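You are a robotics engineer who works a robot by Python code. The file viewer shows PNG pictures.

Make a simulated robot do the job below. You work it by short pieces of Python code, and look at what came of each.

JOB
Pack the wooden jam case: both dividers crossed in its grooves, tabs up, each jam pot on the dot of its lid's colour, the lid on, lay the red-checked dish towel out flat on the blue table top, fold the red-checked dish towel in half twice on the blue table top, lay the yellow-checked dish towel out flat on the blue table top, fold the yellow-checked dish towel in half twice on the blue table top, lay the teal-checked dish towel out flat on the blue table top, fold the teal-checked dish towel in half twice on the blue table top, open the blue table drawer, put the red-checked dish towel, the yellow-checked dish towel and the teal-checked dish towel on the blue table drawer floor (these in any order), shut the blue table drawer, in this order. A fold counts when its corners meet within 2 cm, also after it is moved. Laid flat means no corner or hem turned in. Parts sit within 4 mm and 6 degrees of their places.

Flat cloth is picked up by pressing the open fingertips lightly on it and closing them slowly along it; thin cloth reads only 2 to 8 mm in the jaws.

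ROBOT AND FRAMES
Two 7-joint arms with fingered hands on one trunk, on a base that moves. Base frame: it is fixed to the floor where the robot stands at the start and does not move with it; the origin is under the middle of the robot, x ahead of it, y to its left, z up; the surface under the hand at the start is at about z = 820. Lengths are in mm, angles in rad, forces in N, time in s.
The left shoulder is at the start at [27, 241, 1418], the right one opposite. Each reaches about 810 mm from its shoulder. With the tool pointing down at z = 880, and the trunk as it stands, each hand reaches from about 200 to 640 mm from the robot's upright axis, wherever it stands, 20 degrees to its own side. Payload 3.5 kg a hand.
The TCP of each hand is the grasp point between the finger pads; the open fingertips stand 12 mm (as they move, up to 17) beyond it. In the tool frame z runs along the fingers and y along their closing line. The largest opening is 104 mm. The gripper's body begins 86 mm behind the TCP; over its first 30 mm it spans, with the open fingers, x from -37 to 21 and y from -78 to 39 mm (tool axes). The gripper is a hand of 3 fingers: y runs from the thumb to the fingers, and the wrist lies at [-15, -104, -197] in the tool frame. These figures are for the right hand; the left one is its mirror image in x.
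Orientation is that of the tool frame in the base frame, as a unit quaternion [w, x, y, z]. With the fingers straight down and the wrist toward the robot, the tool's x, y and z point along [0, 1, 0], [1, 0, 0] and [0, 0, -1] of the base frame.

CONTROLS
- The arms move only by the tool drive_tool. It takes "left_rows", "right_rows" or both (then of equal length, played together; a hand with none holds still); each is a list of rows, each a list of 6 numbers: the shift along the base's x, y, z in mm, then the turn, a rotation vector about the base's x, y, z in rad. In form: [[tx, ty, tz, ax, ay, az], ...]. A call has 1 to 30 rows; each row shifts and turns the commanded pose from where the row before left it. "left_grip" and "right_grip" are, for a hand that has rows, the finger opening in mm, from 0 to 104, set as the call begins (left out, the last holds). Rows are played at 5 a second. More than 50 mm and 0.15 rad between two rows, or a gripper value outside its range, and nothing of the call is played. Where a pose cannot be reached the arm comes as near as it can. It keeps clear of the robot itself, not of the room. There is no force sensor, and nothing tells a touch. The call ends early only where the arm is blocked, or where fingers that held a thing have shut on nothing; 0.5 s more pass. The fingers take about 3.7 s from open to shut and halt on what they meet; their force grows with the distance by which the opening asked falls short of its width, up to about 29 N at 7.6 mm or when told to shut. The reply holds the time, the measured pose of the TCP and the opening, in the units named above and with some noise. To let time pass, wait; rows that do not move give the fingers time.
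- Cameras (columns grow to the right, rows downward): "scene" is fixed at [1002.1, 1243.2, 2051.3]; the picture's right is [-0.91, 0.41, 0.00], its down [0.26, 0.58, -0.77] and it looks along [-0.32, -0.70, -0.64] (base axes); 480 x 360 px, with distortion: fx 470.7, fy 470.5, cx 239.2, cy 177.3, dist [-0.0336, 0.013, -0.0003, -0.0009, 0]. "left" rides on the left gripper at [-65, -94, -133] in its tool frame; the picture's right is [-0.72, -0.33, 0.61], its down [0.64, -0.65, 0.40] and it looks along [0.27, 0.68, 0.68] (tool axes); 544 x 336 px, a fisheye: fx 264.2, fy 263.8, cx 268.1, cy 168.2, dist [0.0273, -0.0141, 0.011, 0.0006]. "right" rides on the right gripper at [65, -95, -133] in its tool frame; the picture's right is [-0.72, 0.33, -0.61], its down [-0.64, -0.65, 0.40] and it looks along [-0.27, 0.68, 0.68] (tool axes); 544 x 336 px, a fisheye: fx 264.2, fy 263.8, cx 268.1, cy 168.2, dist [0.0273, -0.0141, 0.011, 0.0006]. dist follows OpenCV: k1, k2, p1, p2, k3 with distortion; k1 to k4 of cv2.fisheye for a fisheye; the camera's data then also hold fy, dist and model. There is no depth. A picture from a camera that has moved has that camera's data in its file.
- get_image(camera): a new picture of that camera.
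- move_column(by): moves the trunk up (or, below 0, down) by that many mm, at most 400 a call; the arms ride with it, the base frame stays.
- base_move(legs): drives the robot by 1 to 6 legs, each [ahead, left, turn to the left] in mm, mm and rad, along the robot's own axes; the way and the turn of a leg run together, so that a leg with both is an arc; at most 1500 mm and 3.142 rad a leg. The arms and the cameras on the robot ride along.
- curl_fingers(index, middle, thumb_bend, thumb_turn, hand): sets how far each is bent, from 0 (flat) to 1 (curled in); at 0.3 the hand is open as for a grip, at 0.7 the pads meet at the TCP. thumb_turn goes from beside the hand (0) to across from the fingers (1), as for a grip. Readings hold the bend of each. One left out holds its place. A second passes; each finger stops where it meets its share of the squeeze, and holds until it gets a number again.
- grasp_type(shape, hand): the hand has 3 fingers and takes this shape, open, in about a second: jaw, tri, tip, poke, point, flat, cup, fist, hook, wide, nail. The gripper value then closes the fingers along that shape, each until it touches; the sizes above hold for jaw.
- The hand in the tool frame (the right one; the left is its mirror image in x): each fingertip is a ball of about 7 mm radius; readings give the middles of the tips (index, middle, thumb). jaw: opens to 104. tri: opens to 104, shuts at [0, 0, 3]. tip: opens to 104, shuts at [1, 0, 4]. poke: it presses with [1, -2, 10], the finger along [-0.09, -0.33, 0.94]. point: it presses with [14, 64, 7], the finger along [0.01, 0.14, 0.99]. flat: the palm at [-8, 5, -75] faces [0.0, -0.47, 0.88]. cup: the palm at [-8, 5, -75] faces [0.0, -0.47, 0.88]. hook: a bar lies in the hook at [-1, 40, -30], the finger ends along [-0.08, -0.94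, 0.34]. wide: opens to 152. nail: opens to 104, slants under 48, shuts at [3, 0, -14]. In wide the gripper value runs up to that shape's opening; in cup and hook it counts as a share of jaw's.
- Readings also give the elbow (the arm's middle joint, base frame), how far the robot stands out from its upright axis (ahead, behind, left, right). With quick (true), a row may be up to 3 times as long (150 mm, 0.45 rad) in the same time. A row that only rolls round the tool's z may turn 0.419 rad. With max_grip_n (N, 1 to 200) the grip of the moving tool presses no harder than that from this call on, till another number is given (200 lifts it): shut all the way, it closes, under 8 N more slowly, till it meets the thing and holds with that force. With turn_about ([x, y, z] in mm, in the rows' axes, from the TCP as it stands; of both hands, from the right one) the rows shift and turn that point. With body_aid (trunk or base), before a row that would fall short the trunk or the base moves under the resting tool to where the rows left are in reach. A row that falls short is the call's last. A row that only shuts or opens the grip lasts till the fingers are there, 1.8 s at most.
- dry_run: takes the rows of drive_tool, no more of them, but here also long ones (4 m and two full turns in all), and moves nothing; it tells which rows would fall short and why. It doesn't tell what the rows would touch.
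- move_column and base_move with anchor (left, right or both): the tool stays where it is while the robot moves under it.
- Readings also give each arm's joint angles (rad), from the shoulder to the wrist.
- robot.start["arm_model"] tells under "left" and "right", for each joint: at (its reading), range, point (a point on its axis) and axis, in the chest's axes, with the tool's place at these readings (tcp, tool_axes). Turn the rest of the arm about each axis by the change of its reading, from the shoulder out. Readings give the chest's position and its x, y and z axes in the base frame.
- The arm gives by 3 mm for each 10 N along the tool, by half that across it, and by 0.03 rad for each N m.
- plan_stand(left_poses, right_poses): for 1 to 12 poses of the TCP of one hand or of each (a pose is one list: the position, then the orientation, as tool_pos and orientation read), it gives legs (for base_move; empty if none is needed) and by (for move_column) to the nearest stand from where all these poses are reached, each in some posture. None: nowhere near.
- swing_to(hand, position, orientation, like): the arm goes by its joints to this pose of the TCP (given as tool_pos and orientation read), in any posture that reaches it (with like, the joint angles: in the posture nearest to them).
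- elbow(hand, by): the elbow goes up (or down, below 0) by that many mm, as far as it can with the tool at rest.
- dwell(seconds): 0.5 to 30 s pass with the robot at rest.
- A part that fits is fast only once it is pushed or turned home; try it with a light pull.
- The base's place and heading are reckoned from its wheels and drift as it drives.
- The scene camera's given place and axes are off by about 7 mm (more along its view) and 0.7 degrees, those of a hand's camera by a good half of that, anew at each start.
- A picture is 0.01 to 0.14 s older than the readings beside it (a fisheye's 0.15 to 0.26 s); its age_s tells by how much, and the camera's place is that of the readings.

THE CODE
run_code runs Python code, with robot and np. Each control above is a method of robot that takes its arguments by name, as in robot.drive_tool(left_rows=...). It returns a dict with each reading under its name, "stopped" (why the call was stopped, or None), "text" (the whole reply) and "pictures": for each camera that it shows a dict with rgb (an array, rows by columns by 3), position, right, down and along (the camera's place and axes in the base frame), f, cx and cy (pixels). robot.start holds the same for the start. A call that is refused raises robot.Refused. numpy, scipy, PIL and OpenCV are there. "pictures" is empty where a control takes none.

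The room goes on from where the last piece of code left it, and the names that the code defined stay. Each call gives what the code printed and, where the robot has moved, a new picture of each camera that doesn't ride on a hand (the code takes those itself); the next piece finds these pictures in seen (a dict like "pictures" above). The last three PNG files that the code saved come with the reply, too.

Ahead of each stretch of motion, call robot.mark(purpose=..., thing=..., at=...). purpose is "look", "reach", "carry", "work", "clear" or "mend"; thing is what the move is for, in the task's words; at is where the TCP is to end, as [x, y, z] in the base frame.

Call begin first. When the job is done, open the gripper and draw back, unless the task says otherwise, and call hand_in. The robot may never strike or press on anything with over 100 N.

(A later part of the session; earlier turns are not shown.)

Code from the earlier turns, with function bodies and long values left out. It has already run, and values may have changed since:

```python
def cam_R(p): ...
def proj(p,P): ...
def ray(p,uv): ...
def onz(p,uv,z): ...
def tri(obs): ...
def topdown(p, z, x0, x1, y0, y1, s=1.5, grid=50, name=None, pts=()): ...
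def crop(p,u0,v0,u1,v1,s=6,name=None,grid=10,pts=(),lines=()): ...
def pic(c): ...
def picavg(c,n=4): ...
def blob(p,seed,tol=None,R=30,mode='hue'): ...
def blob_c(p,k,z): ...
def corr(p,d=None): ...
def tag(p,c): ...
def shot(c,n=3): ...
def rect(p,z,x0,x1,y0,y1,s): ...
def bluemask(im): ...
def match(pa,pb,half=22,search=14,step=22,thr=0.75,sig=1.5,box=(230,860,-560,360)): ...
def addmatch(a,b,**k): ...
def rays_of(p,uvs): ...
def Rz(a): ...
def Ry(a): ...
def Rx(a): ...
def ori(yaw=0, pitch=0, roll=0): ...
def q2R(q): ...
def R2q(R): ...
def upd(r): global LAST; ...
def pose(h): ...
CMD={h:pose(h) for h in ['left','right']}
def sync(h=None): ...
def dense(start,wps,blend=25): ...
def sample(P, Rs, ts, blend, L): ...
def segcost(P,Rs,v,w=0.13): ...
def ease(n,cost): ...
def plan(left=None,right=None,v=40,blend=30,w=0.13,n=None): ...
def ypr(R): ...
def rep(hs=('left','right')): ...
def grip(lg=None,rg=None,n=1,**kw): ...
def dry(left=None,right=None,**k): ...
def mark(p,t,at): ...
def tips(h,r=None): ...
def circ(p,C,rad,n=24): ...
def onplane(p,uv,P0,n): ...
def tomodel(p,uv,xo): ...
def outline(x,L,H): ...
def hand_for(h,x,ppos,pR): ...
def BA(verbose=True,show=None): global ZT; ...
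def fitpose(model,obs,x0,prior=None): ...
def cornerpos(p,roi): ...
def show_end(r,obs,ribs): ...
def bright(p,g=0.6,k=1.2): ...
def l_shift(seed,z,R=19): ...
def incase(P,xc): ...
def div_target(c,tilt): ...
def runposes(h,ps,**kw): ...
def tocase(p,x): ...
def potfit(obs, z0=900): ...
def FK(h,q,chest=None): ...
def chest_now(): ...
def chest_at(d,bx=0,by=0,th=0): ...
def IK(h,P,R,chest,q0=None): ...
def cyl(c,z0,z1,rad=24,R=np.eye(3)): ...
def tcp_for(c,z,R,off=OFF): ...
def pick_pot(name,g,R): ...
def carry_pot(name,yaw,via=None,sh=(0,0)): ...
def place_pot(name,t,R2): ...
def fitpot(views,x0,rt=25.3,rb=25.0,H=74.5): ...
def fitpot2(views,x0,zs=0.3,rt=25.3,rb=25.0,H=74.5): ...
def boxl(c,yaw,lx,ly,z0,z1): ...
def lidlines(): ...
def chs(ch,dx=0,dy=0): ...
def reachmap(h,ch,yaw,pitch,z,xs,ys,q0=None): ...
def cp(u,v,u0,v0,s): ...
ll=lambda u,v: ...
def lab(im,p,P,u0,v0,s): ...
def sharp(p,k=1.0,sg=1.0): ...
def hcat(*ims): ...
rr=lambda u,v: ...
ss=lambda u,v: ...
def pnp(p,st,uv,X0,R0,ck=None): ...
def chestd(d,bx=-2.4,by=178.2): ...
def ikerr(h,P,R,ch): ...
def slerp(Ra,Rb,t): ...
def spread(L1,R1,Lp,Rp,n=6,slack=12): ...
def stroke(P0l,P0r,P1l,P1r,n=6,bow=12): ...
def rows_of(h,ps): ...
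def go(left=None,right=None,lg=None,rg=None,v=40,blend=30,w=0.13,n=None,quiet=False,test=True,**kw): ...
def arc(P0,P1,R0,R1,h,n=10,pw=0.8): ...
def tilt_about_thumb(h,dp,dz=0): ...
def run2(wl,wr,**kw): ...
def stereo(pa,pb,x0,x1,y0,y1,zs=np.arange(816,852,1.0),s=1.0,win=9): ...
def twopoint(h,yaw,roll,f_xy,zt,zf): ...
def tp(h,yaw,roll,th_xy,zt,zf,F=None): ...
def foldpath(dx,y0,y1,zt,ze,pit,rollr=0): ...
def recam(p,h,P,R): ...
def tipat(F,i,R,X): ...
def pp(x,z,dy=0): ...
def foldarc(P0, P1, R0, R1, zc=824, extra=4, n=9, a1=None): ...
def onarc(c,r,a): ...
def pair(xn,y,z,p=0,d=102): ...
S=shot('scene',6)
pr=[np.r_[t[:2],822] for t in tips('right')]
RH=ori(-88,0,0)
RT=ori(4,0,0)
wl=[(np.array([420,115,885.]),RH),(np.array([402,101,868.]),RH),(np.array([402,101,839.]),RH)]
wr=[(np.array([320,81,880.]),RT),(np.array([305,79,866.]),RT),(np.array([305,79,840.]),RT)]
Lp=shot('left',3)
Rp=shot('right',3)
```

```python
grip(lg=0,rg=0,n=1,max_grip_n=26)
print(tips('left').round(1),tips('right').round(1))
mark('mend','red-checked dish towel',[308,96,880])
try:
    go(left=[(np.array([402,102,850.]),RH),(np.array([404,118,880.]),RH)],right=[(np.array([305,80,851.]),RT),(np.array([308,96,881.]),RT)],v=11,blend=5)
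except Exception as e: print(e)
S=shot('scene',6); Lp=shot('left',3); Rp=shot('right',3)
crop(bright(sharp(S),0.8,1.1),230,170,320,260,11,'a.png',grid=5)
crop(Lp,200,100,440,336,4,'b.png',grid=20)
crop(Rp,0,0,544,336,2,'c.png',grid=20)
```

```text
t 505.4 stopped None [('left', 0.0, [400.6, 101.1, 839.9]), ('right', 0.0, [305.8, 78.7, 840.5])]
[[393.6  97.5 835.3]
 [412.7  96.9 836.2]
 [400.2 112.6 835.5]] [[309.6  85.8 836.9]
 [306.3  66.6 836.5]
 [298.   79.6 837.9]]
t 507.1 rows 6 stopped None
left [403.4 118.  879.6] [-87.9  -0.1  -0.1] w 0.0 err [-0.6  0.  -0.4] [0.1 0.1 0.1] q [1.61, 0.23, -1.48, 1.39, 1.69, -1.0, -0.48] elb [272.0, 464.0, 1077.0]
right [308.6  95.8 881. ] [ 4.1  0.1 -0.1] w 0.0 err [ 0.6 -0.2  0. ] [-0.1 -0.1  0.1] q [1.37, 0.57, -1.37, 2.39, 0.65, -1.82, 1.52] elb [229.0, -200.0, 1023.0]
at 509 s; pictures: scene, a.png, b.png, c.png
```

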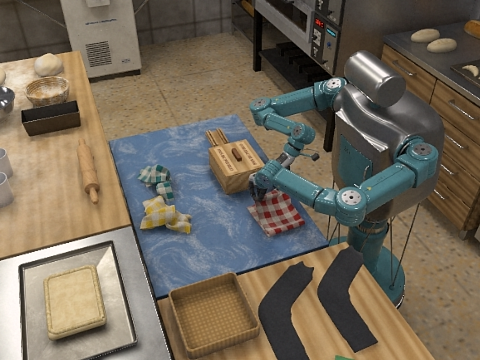

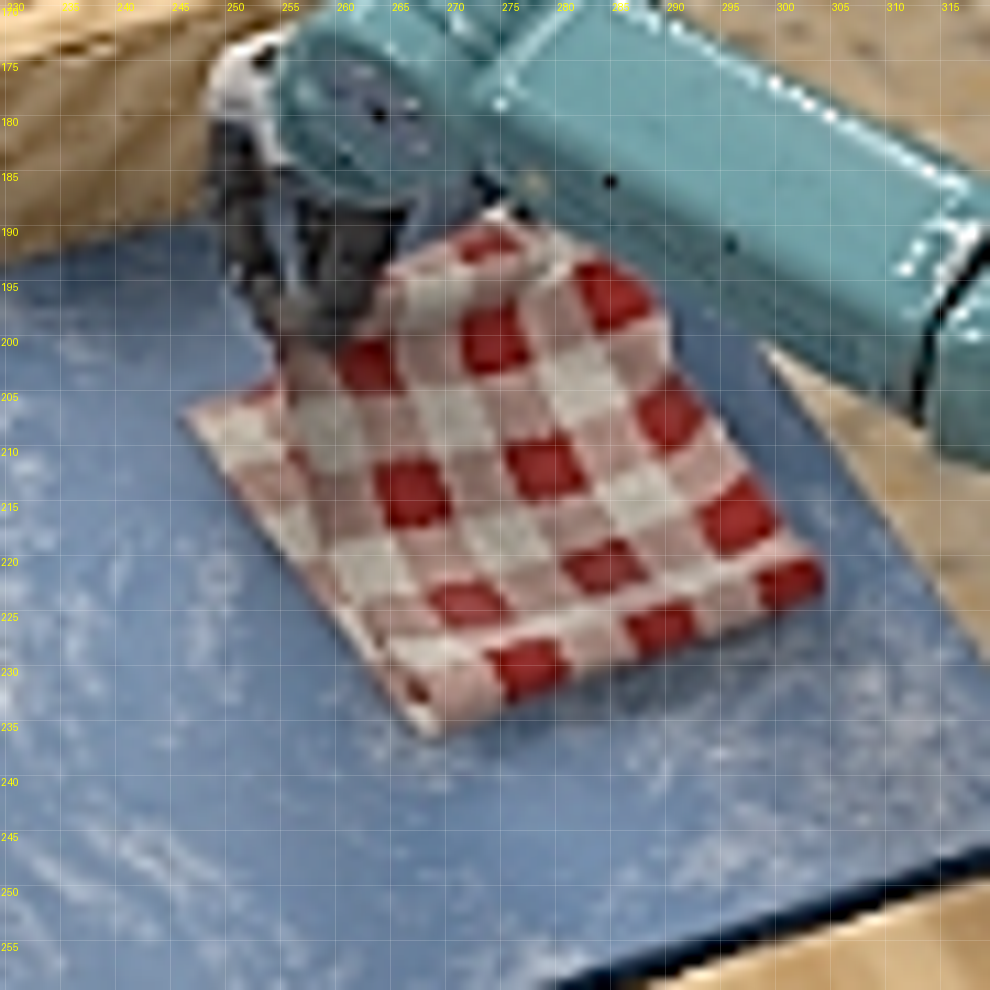

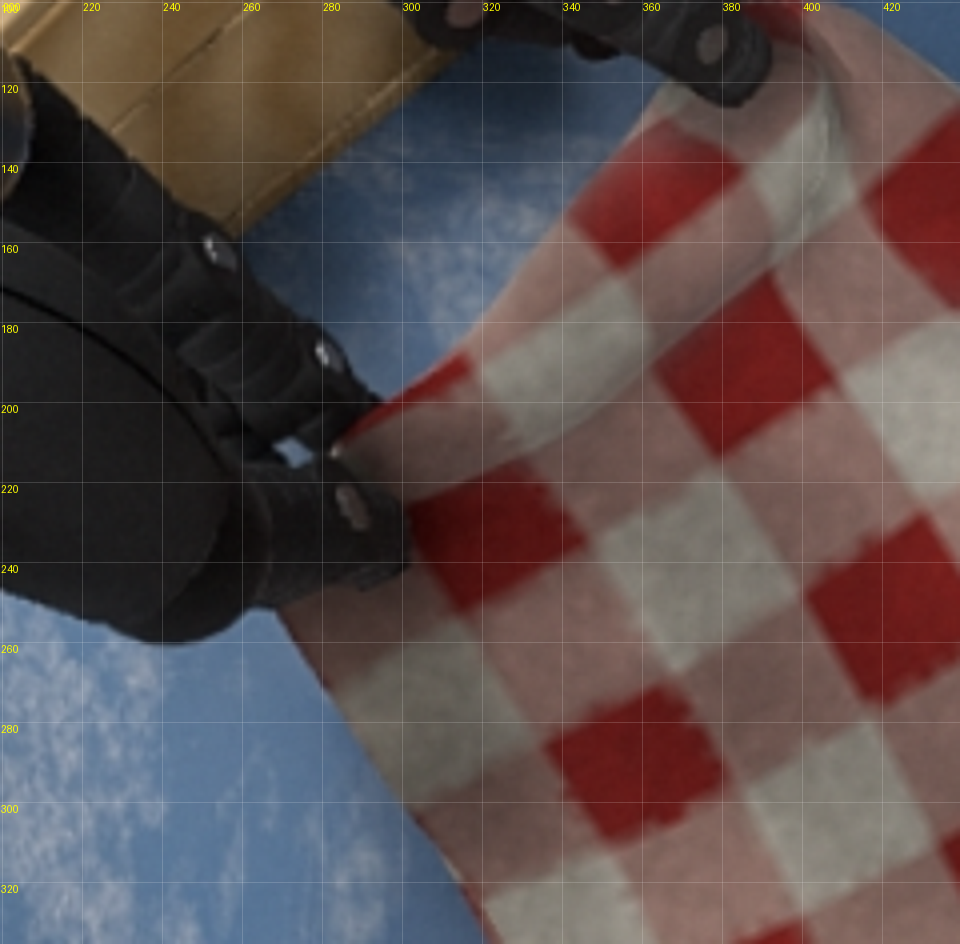

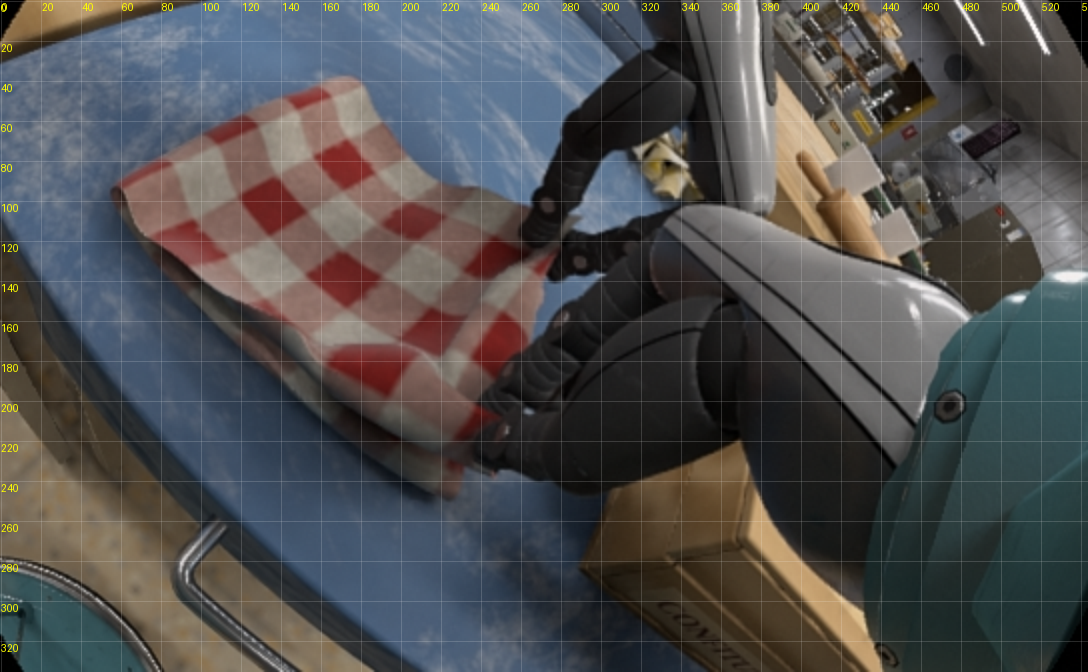

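```python
mark('mend','red-checked dish towel',[425,126,842])
RH2=ori(-83,0,0); RT2=ori(9,0,0)
off=np.array([-102,-33,1.])
PL=[(408,150,920),(416,190,952),(424,222,948),(425,180,900),(425,147,866),(425,127,842)]
ts=[.2,.6,1,1,1,1]
o0=CMD['right'][0]-CMD['left'][0]
wl=[(np.array(p,float),slerp(RH,RH2,t)) for p,t in zip(PL,ts)]
wr=[(np.array(p,float)+o0+(off-o0)*t,slerp(RT,RT2,t)) for p,t in zip(PL,ts)]
try: go(left=wl,right=wr,v=15,blend=8)
except Exception as e: print(e)
S=shot('scene',6); Lp=shot('left',3); Rp=shot('right',3)
crop(bright(sharp(S),0.8,1.1),230,170,320,260,11,'a.png',grid=5)
topdown(Lp,824,270,470,60,260,5,grid=10,name='b.png')
topdown(Rp,824,270,470,60,320,4,grid=10,name='c.png')
```

```text
t 513.7 rows 20 stopped None
left [422.5 126.6 842.7] [-83.3   0.2  -0.1] w 0.0 err [-2.5 -0.4  0.7] [-0.2  0.1 -0.3] q [1.54, 0.23, -1.5, 1.31, 1.64, -0.94, -0.48] elb [268.0, 463.0, 1058.0]
right [324.5  95.2 844.4] [8.8 0.4 0.2] w 0.0 err [1.5 1.2 1.4] [ 0.3 -0.4 -0.2] q [1.52, 0.64, -1.65, 2.32, 0.62, -1.53, 1.57] elb [230.0, -216.0, 1058.0]
at 514 s; pictures: scene, a.png, b.png, c.png
```

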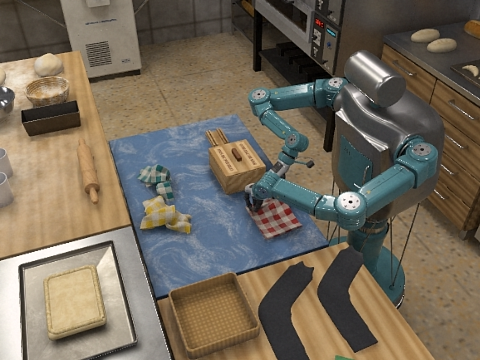

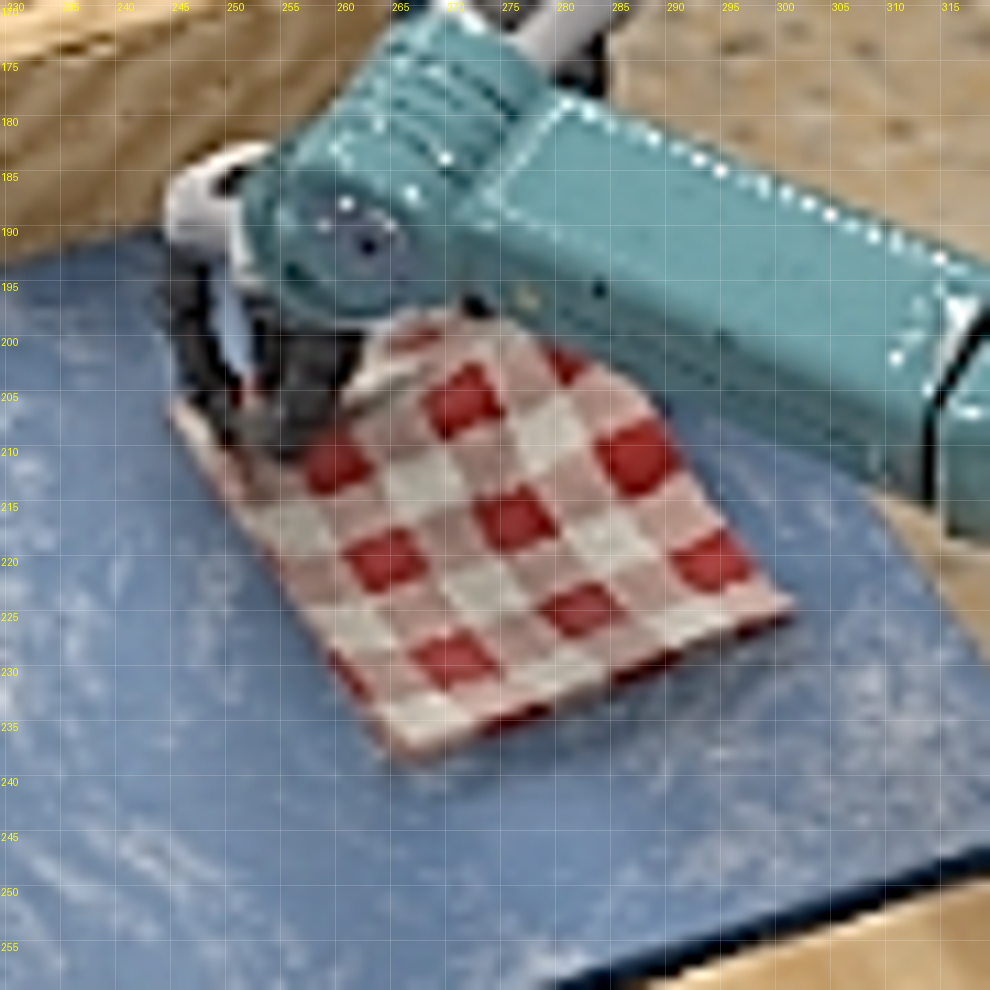

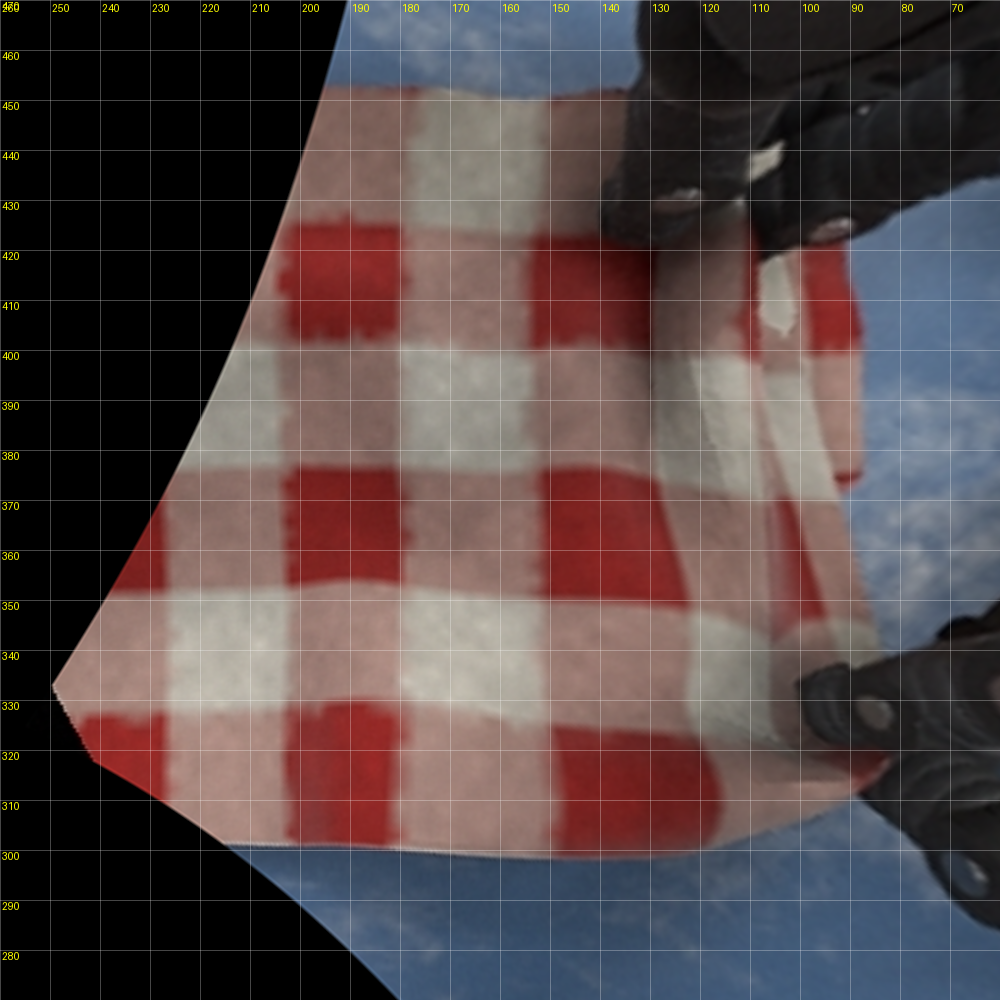

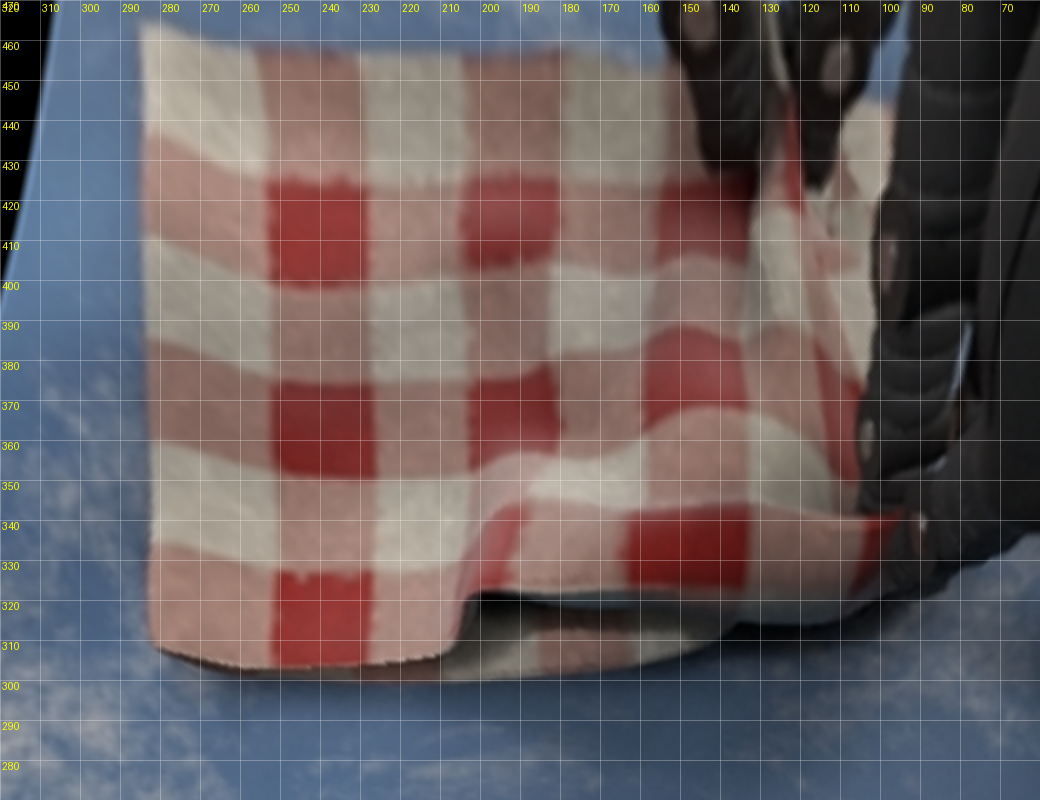

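```python
mark('clear','red-checked dish towel',[400,20,960])
grip(lg=36,rg=36)
wl=[(np.array([424,127,880.]),RH2),(np.array([490,150,915.]),ori(-75,0,0))]
wr=[(np.array([324,93,885.]),RT2),(np.array([400,45,955.]),ori(20,0,0))]
go(left=wl,right=wr,v=24,blend=15)
S=shot('scene',6); Lp=shot('left',3); Rp=shot('right',3)
crop(Rp,0,0,330,336,3,'a.png',grid=20)
topdown(Lp,824,270,480,50,260,5,grid=10,name='b.png')
topdown(Rp,824,270,480,50,320,4,grid=10,name='c.png')
```

```text
t 515.1 stopped None [('left', 37.6, [424.6, 127.1, 842.9]), ('right', 36.5, [322.7, 94.0, 842.9])]
t 517.2 rows 8 stopped None
left [489.9 150.8 915.6] [-74.9  -0.   -0.1] w 37.8 err [-0.1  0.8  0.6] [-0.   0.1  0.1] q [1.68, 0.19, -1.43, 1.07, 1.73, -1.06, -0.51] elb [277.0, 449.0, 1099.0]
right [400.   44.5 955.9] [19.8 -0.   0. ] w 36.1 err [ 0.  -0.5  0.9] [ 0.   0.  -0.2] q [1.75, 0.83, -1.44, 2.12, 1.09, -1.3, 0.99] elb [204.0, -263.0, 1122.0]
at 517 s; pictures: scene, a.png, b.png, c.png
```

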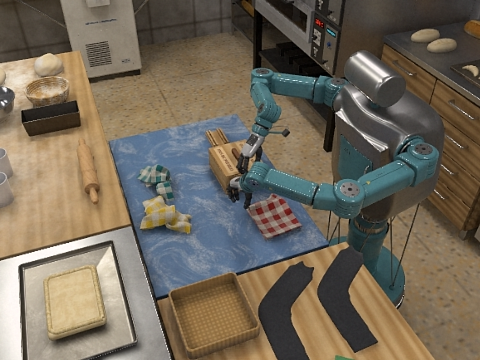

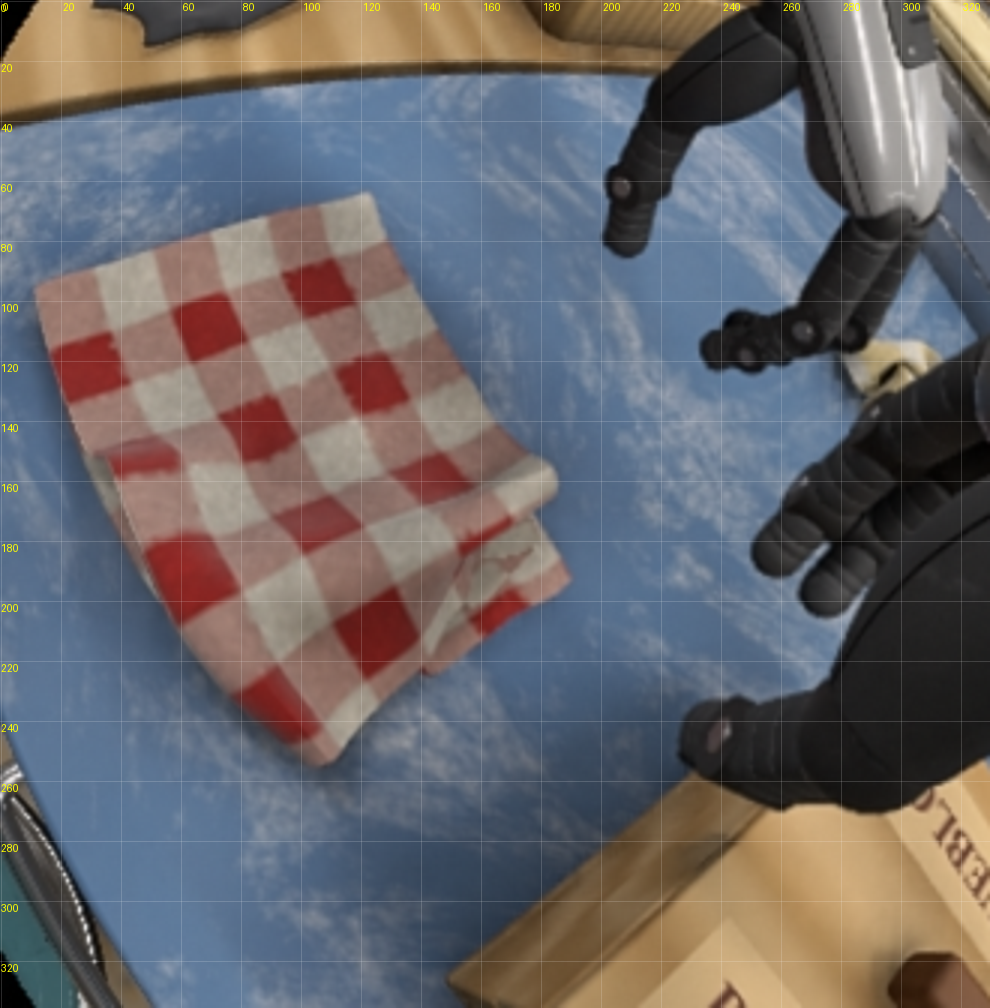

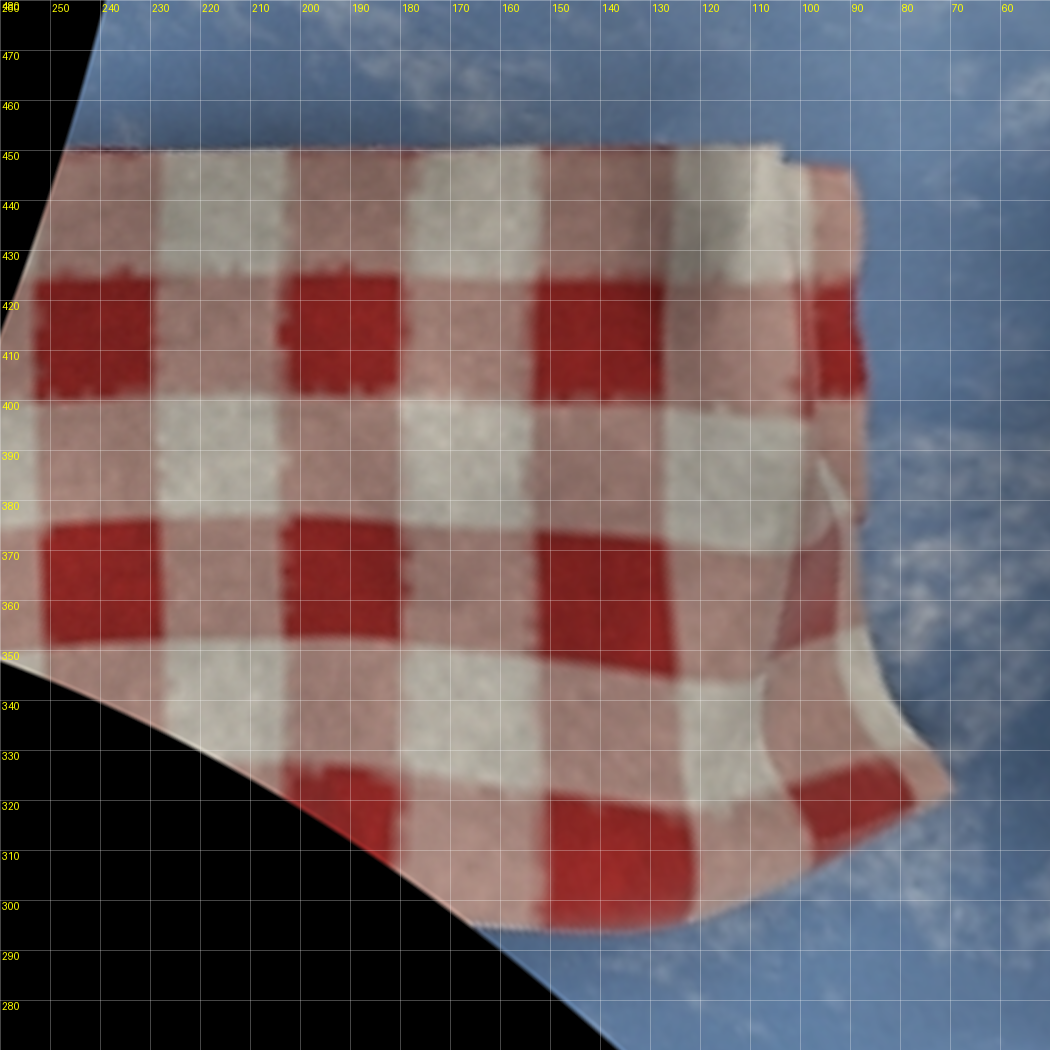

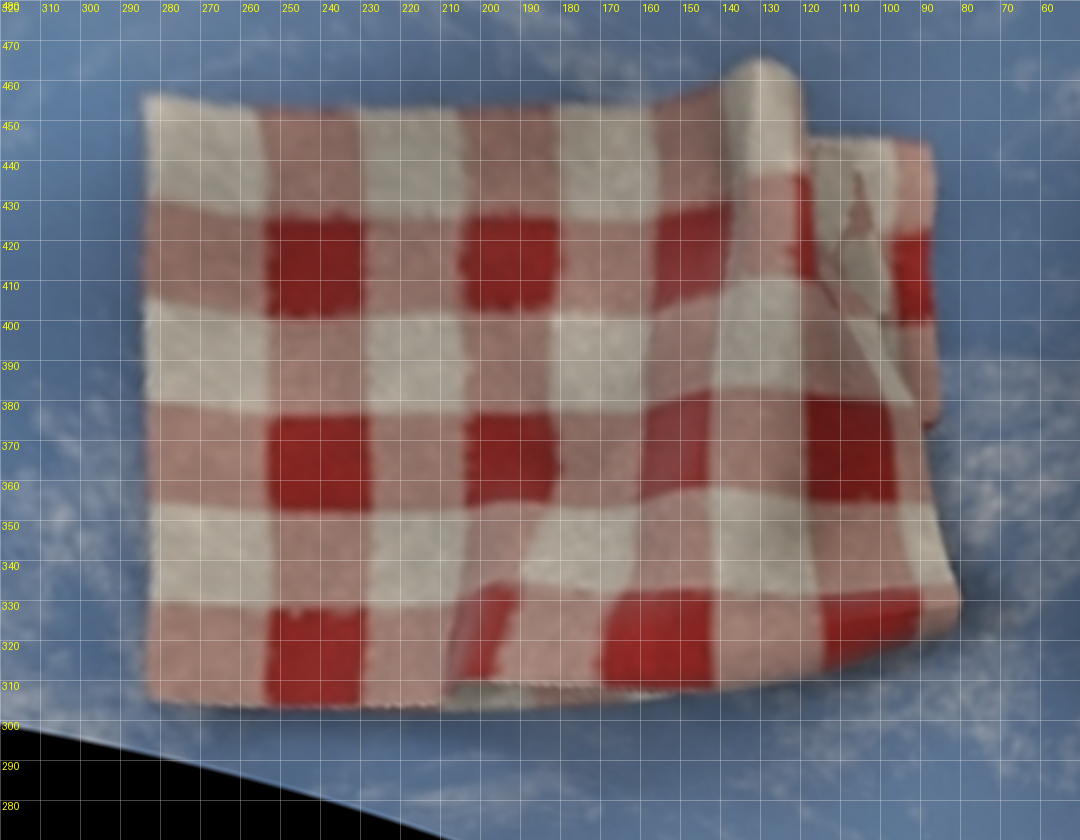

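```python
S=shot('scene',12); Rp=shot('right',8); Lp=shot('left',6)
crop(bright(sharp(S),0.8,1.1),238,190,278,230,22,'a.png',grid=5)
crop(bright(Rp,0.9,1.1),125,140,200,230,12,'b.png',grid=10)
crop(bright(Lp,0.9,1.1),330,120,500,290,6,'c.png',grid=10)
```

```text
at 517 s; pictures: a.png, b.png, c.png
```

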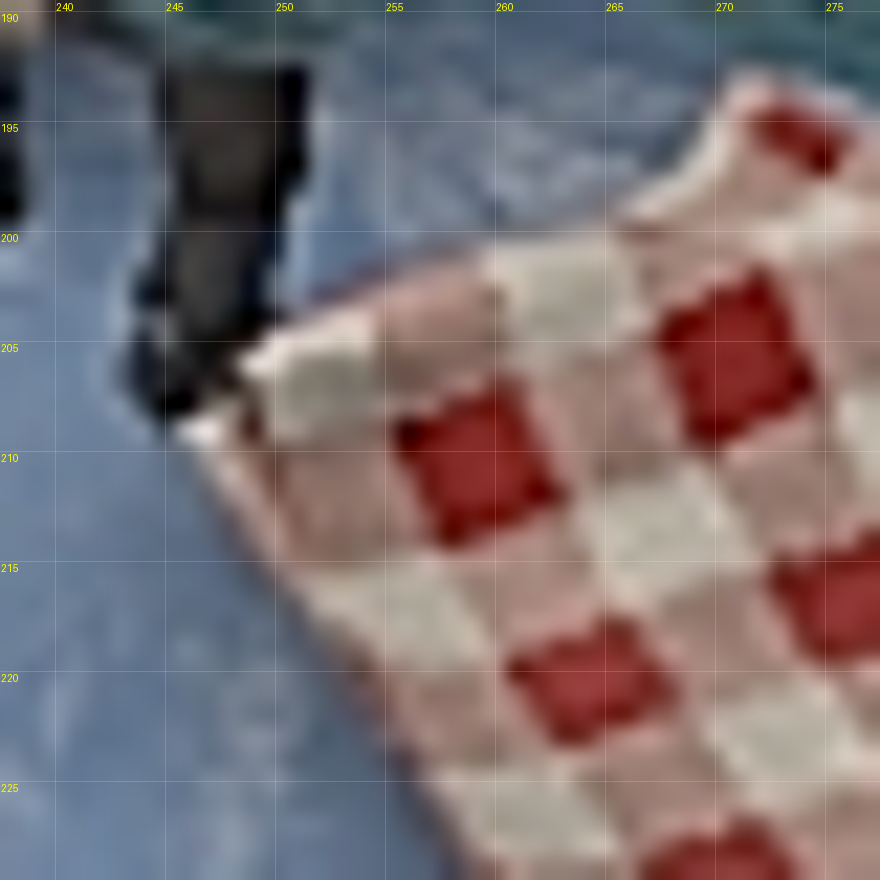

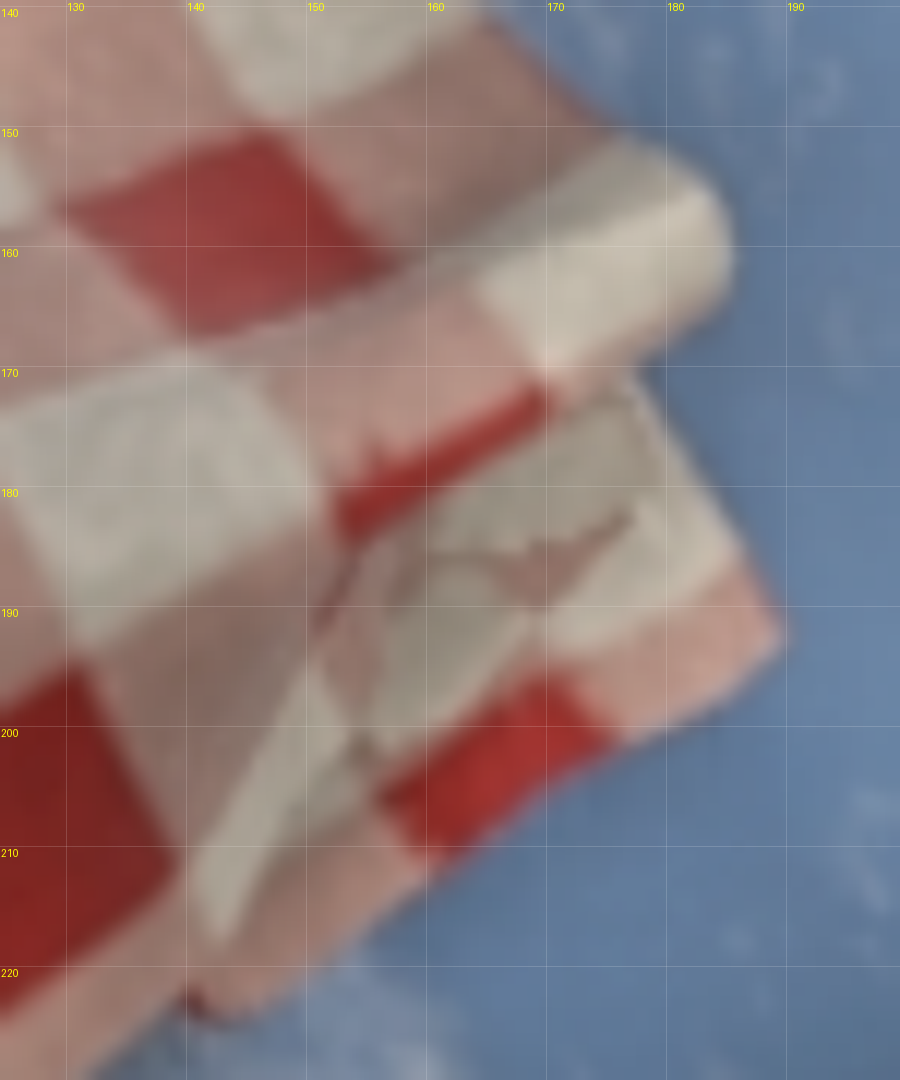

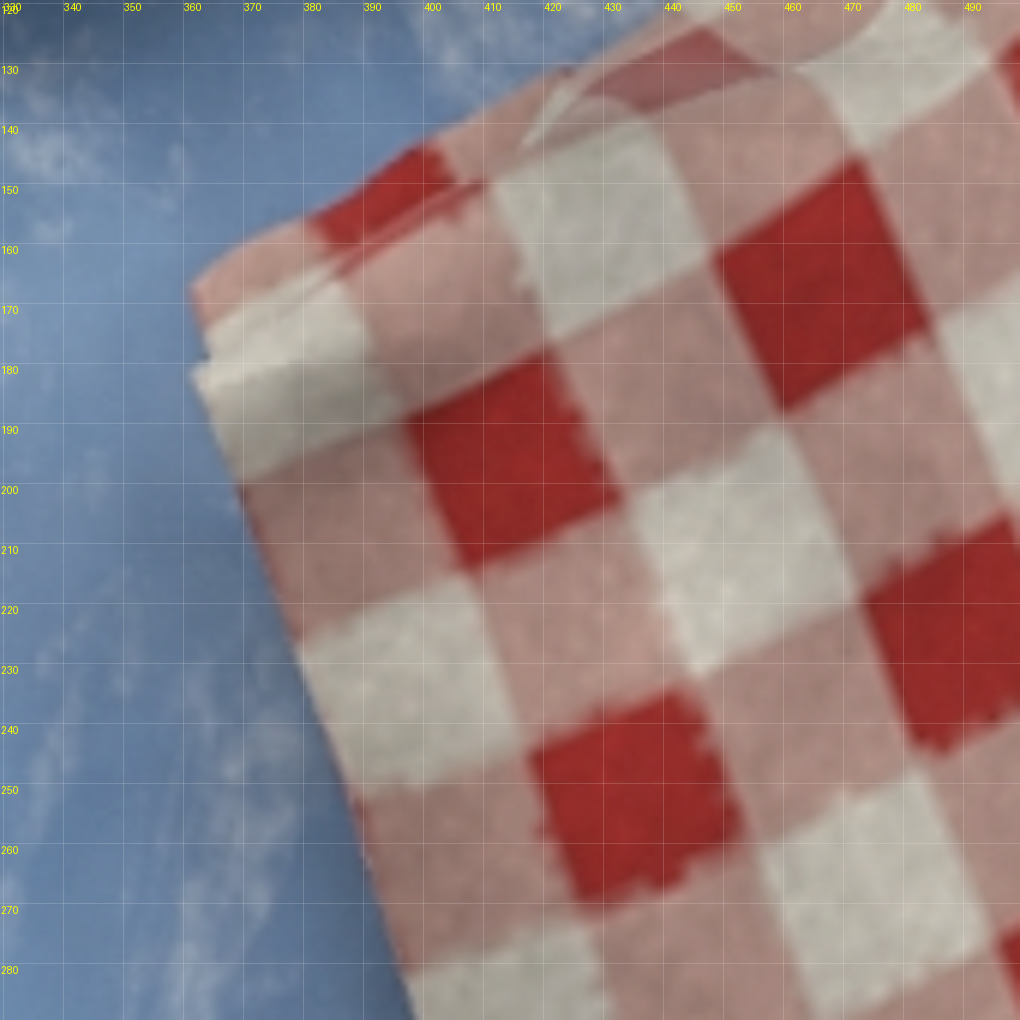

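```python
mark('mend','red-checked dish towel',[432,121,841])
RH=ori(-88,0,0)
wl=[(np.array([445,125,885.]),RH),(np.array([432,120,868.]),RH),(np.array([432,120,841.]),RH)]
wr=[(np.array([335,55,950.]),ori(30,0,0))]
go(left=wl,right=wr,v=16,blend=10)
print(tips('left').round(1))
Lp=shot('left',3); Rp=shot('right',3)
crop(Lp,200,80,440,320,4,'a.png',grid=20)
crop(Rp,0,0,544,336,2,'b.png',grid=20)
```

```text
t 519.2 rows 9 stopped None
left [430.8 120.2 841.7] [-88.1  -0.    0. ] w 37.8 err [-1.2  0.2  0.7] [ 0.   0.  -0.1] q [1.52, 0.17, -1.45, 1.19, 1.69, -1.0, -0.65] elb [269.0, 444.0, 1053.0]
right [334.4  54.9 950.3] [30.   0.2 -0. ] w 36.1 err [-0.6 -0.1  0.3] [ 0.  -0.2 -0. ] q [1.74, 0.91, -1.44, 2.35, 1.1, -1.27, 0.97] elb [186.0, -282.0, 1121.0]
[[425.5  95.  837.8]
 [442.5  94.9 837.8]
 [429.9 146.6 838.2]]
at 519 s; pictures: scene, a.png, b.png
```

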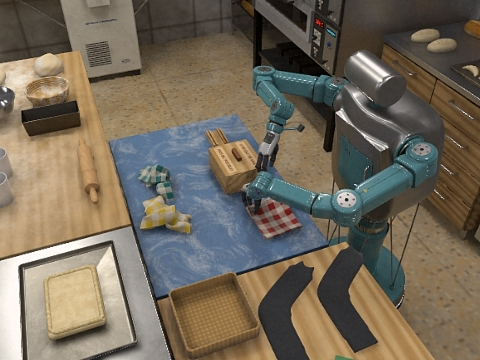

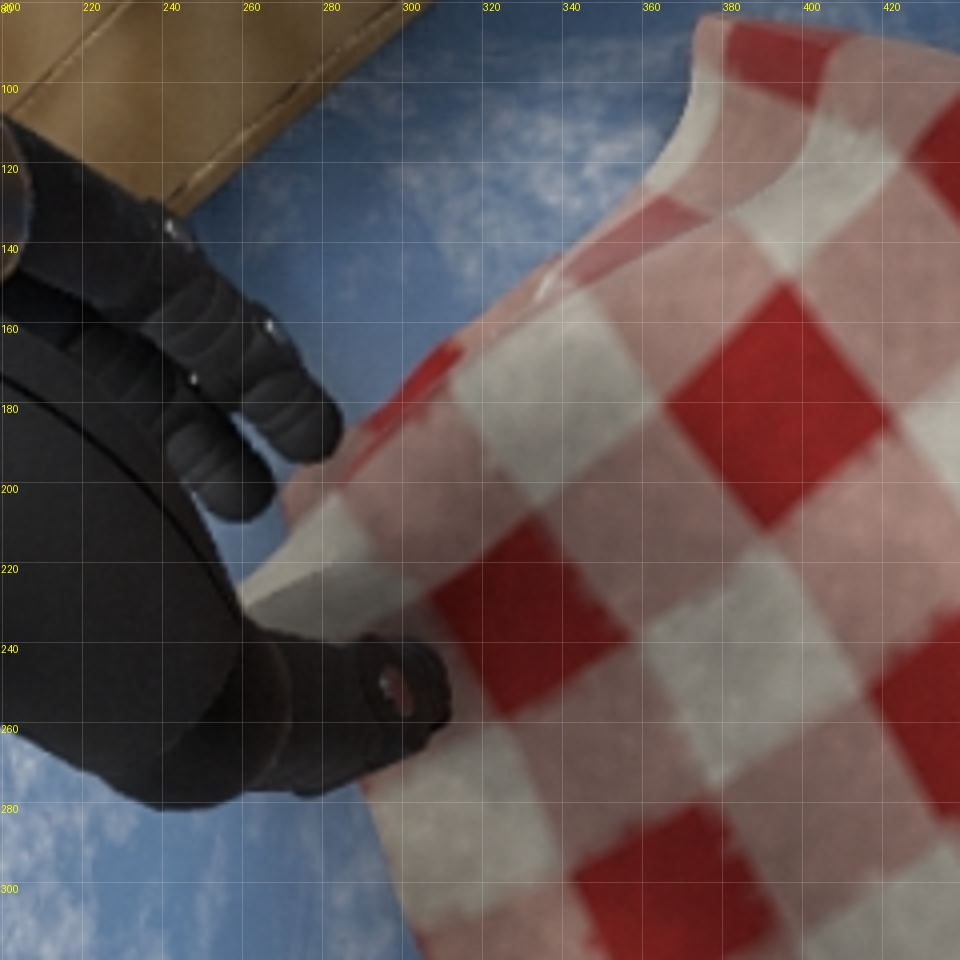

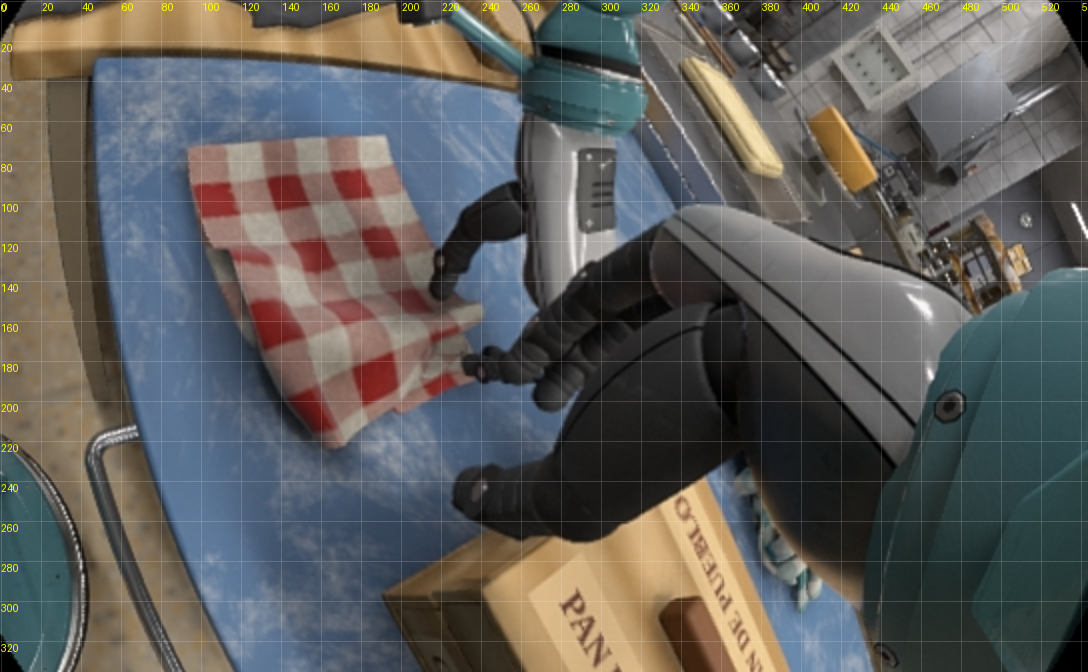

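```python
grip(lg=0,n=1,max_grip_n=26)
mark('mend','red-checked dish towel',[415,205,935])
try: go(left=[(np.array([431,122,852.]),RH),(np.array([424,160,898.]),RH),(np.array([412,205,938.]),RH)],v=15,blend=8)
except Exception as e: print(e)
S=shot('scene',6); Lp=shot('left',3); Rp=shot('right',5)
crop(bright(sharp(S),0.8,1.1),230,170,320,260,11,'a.png',grid=5)
crop(Rp,60,20,300,260,4,'b.png',grid=20)
topdown(Rp,822,270,480,50,260,5,grid=10,name='c.png')
```

```text
t 522.0 stopped None [('left', 0.0, [431.0, 120.5, 842.3])]
t 524.7 rows 11 stopped None
left [411.4 205.1 939.1] [-88.1   0.    0.1] w 0.0 err [-0.6  0.1  1.1] [ 0.  -0.1 -0.1] q [1.68, 0.47, -1.39, 1.52, 1.8, -1.14, -0.55] elb [256.0, 533.0, 1102.0]
at 527 s; pictures: scene, a.png, b.png, c.png
```

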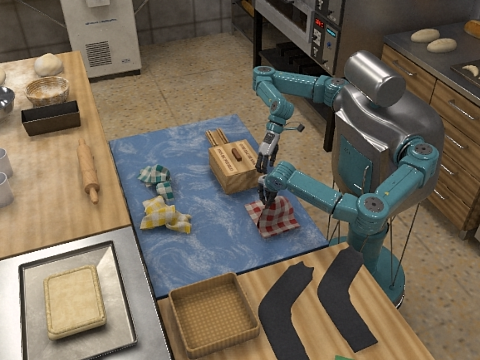

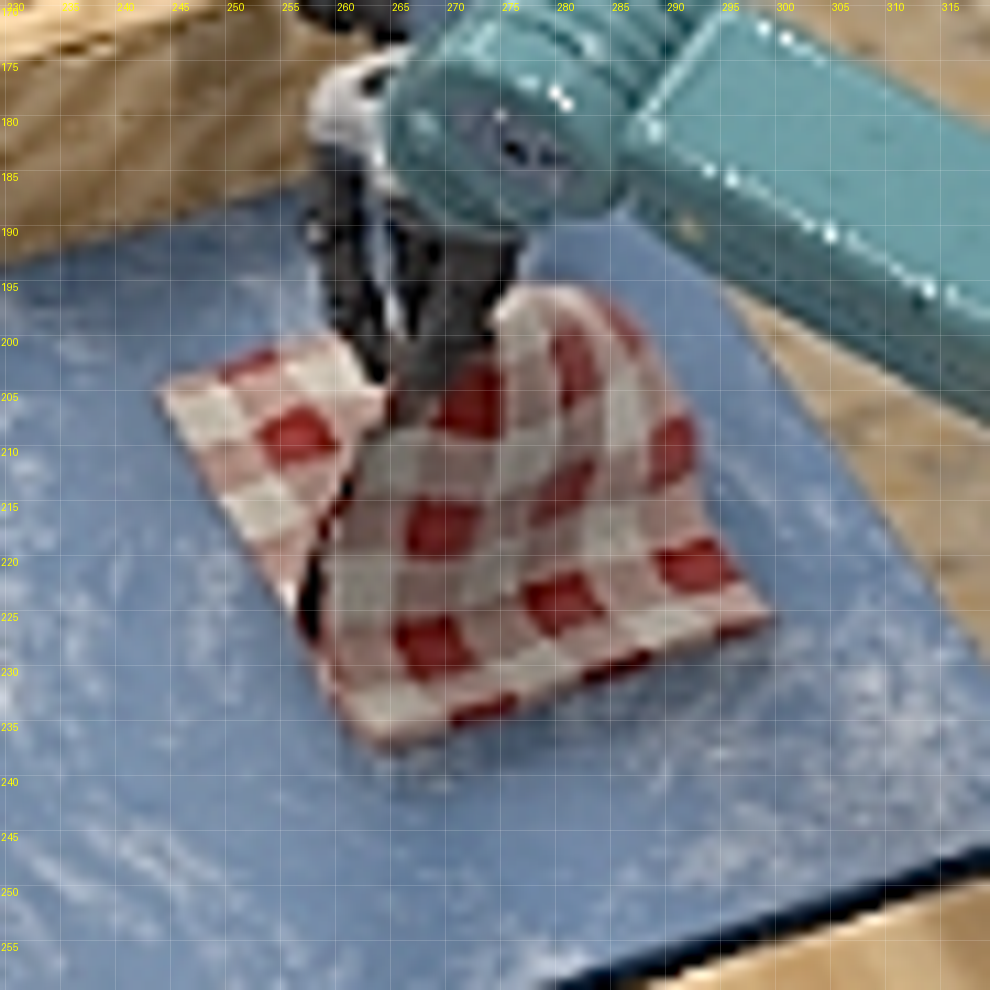

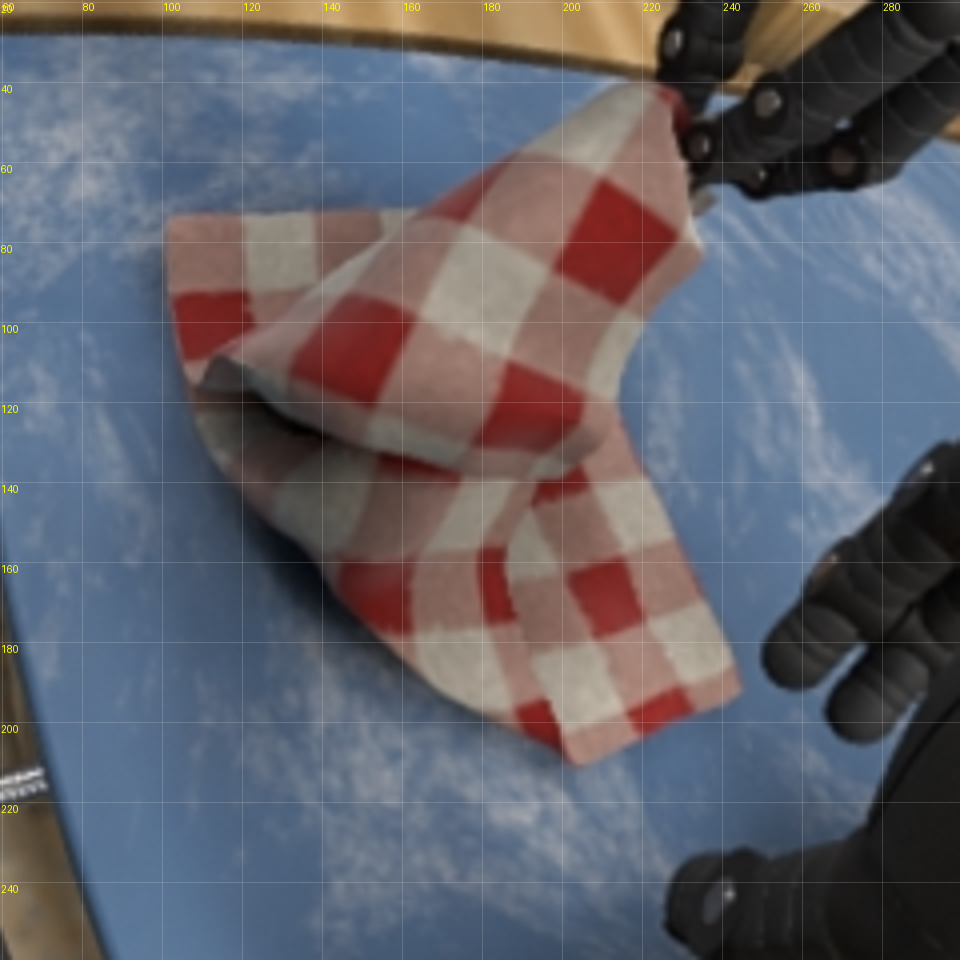

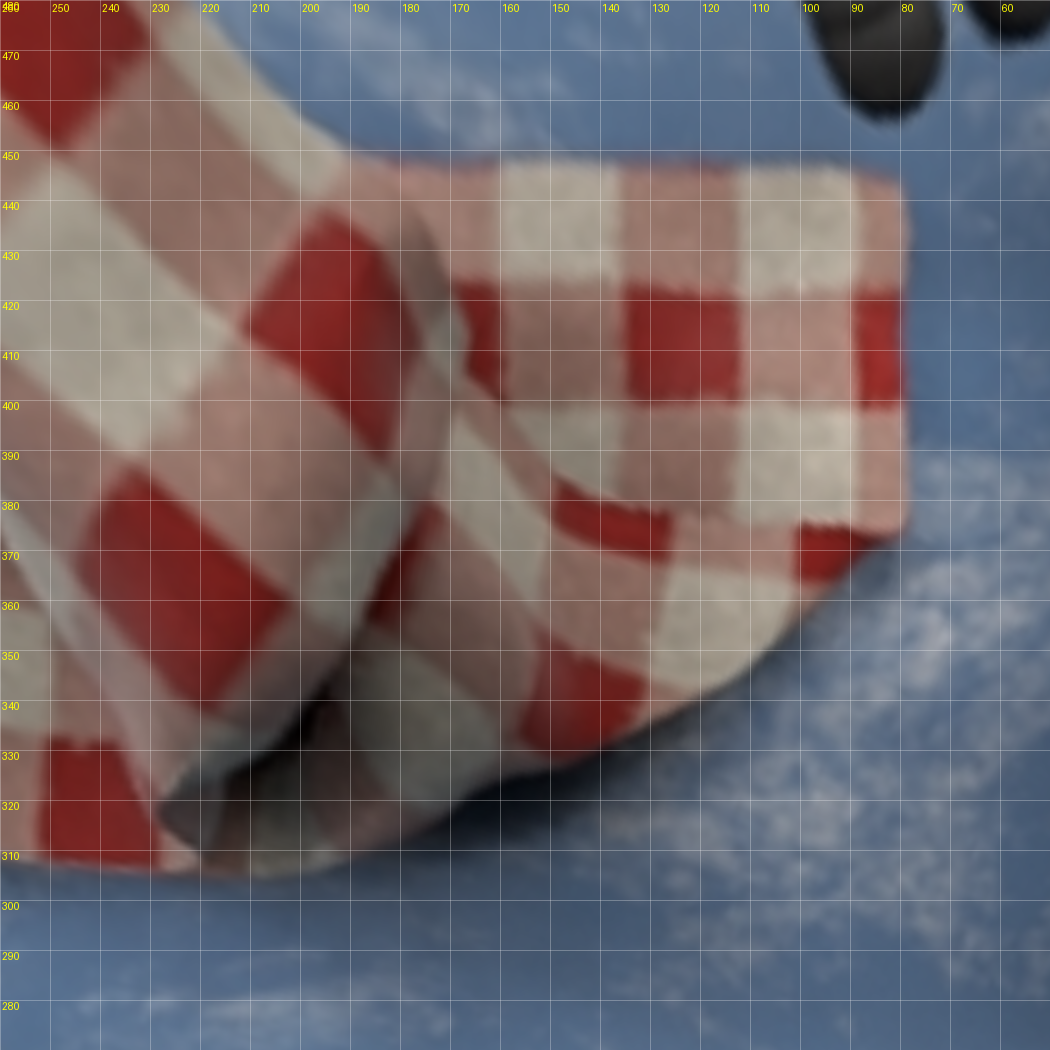

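```python
crop(Lp,0,0,544,336,2,'a.png',grid=20)
crop(bright(Rp,0.85,1.1),100,30,250,180,7,'b.png',grid=10)
crop(bright(sharp(S),0.8,1.1),255,185,305,235,18,'c.png',grid=5)
```

```text
at 527 s; pictures: a.png, b.png, c.png
```

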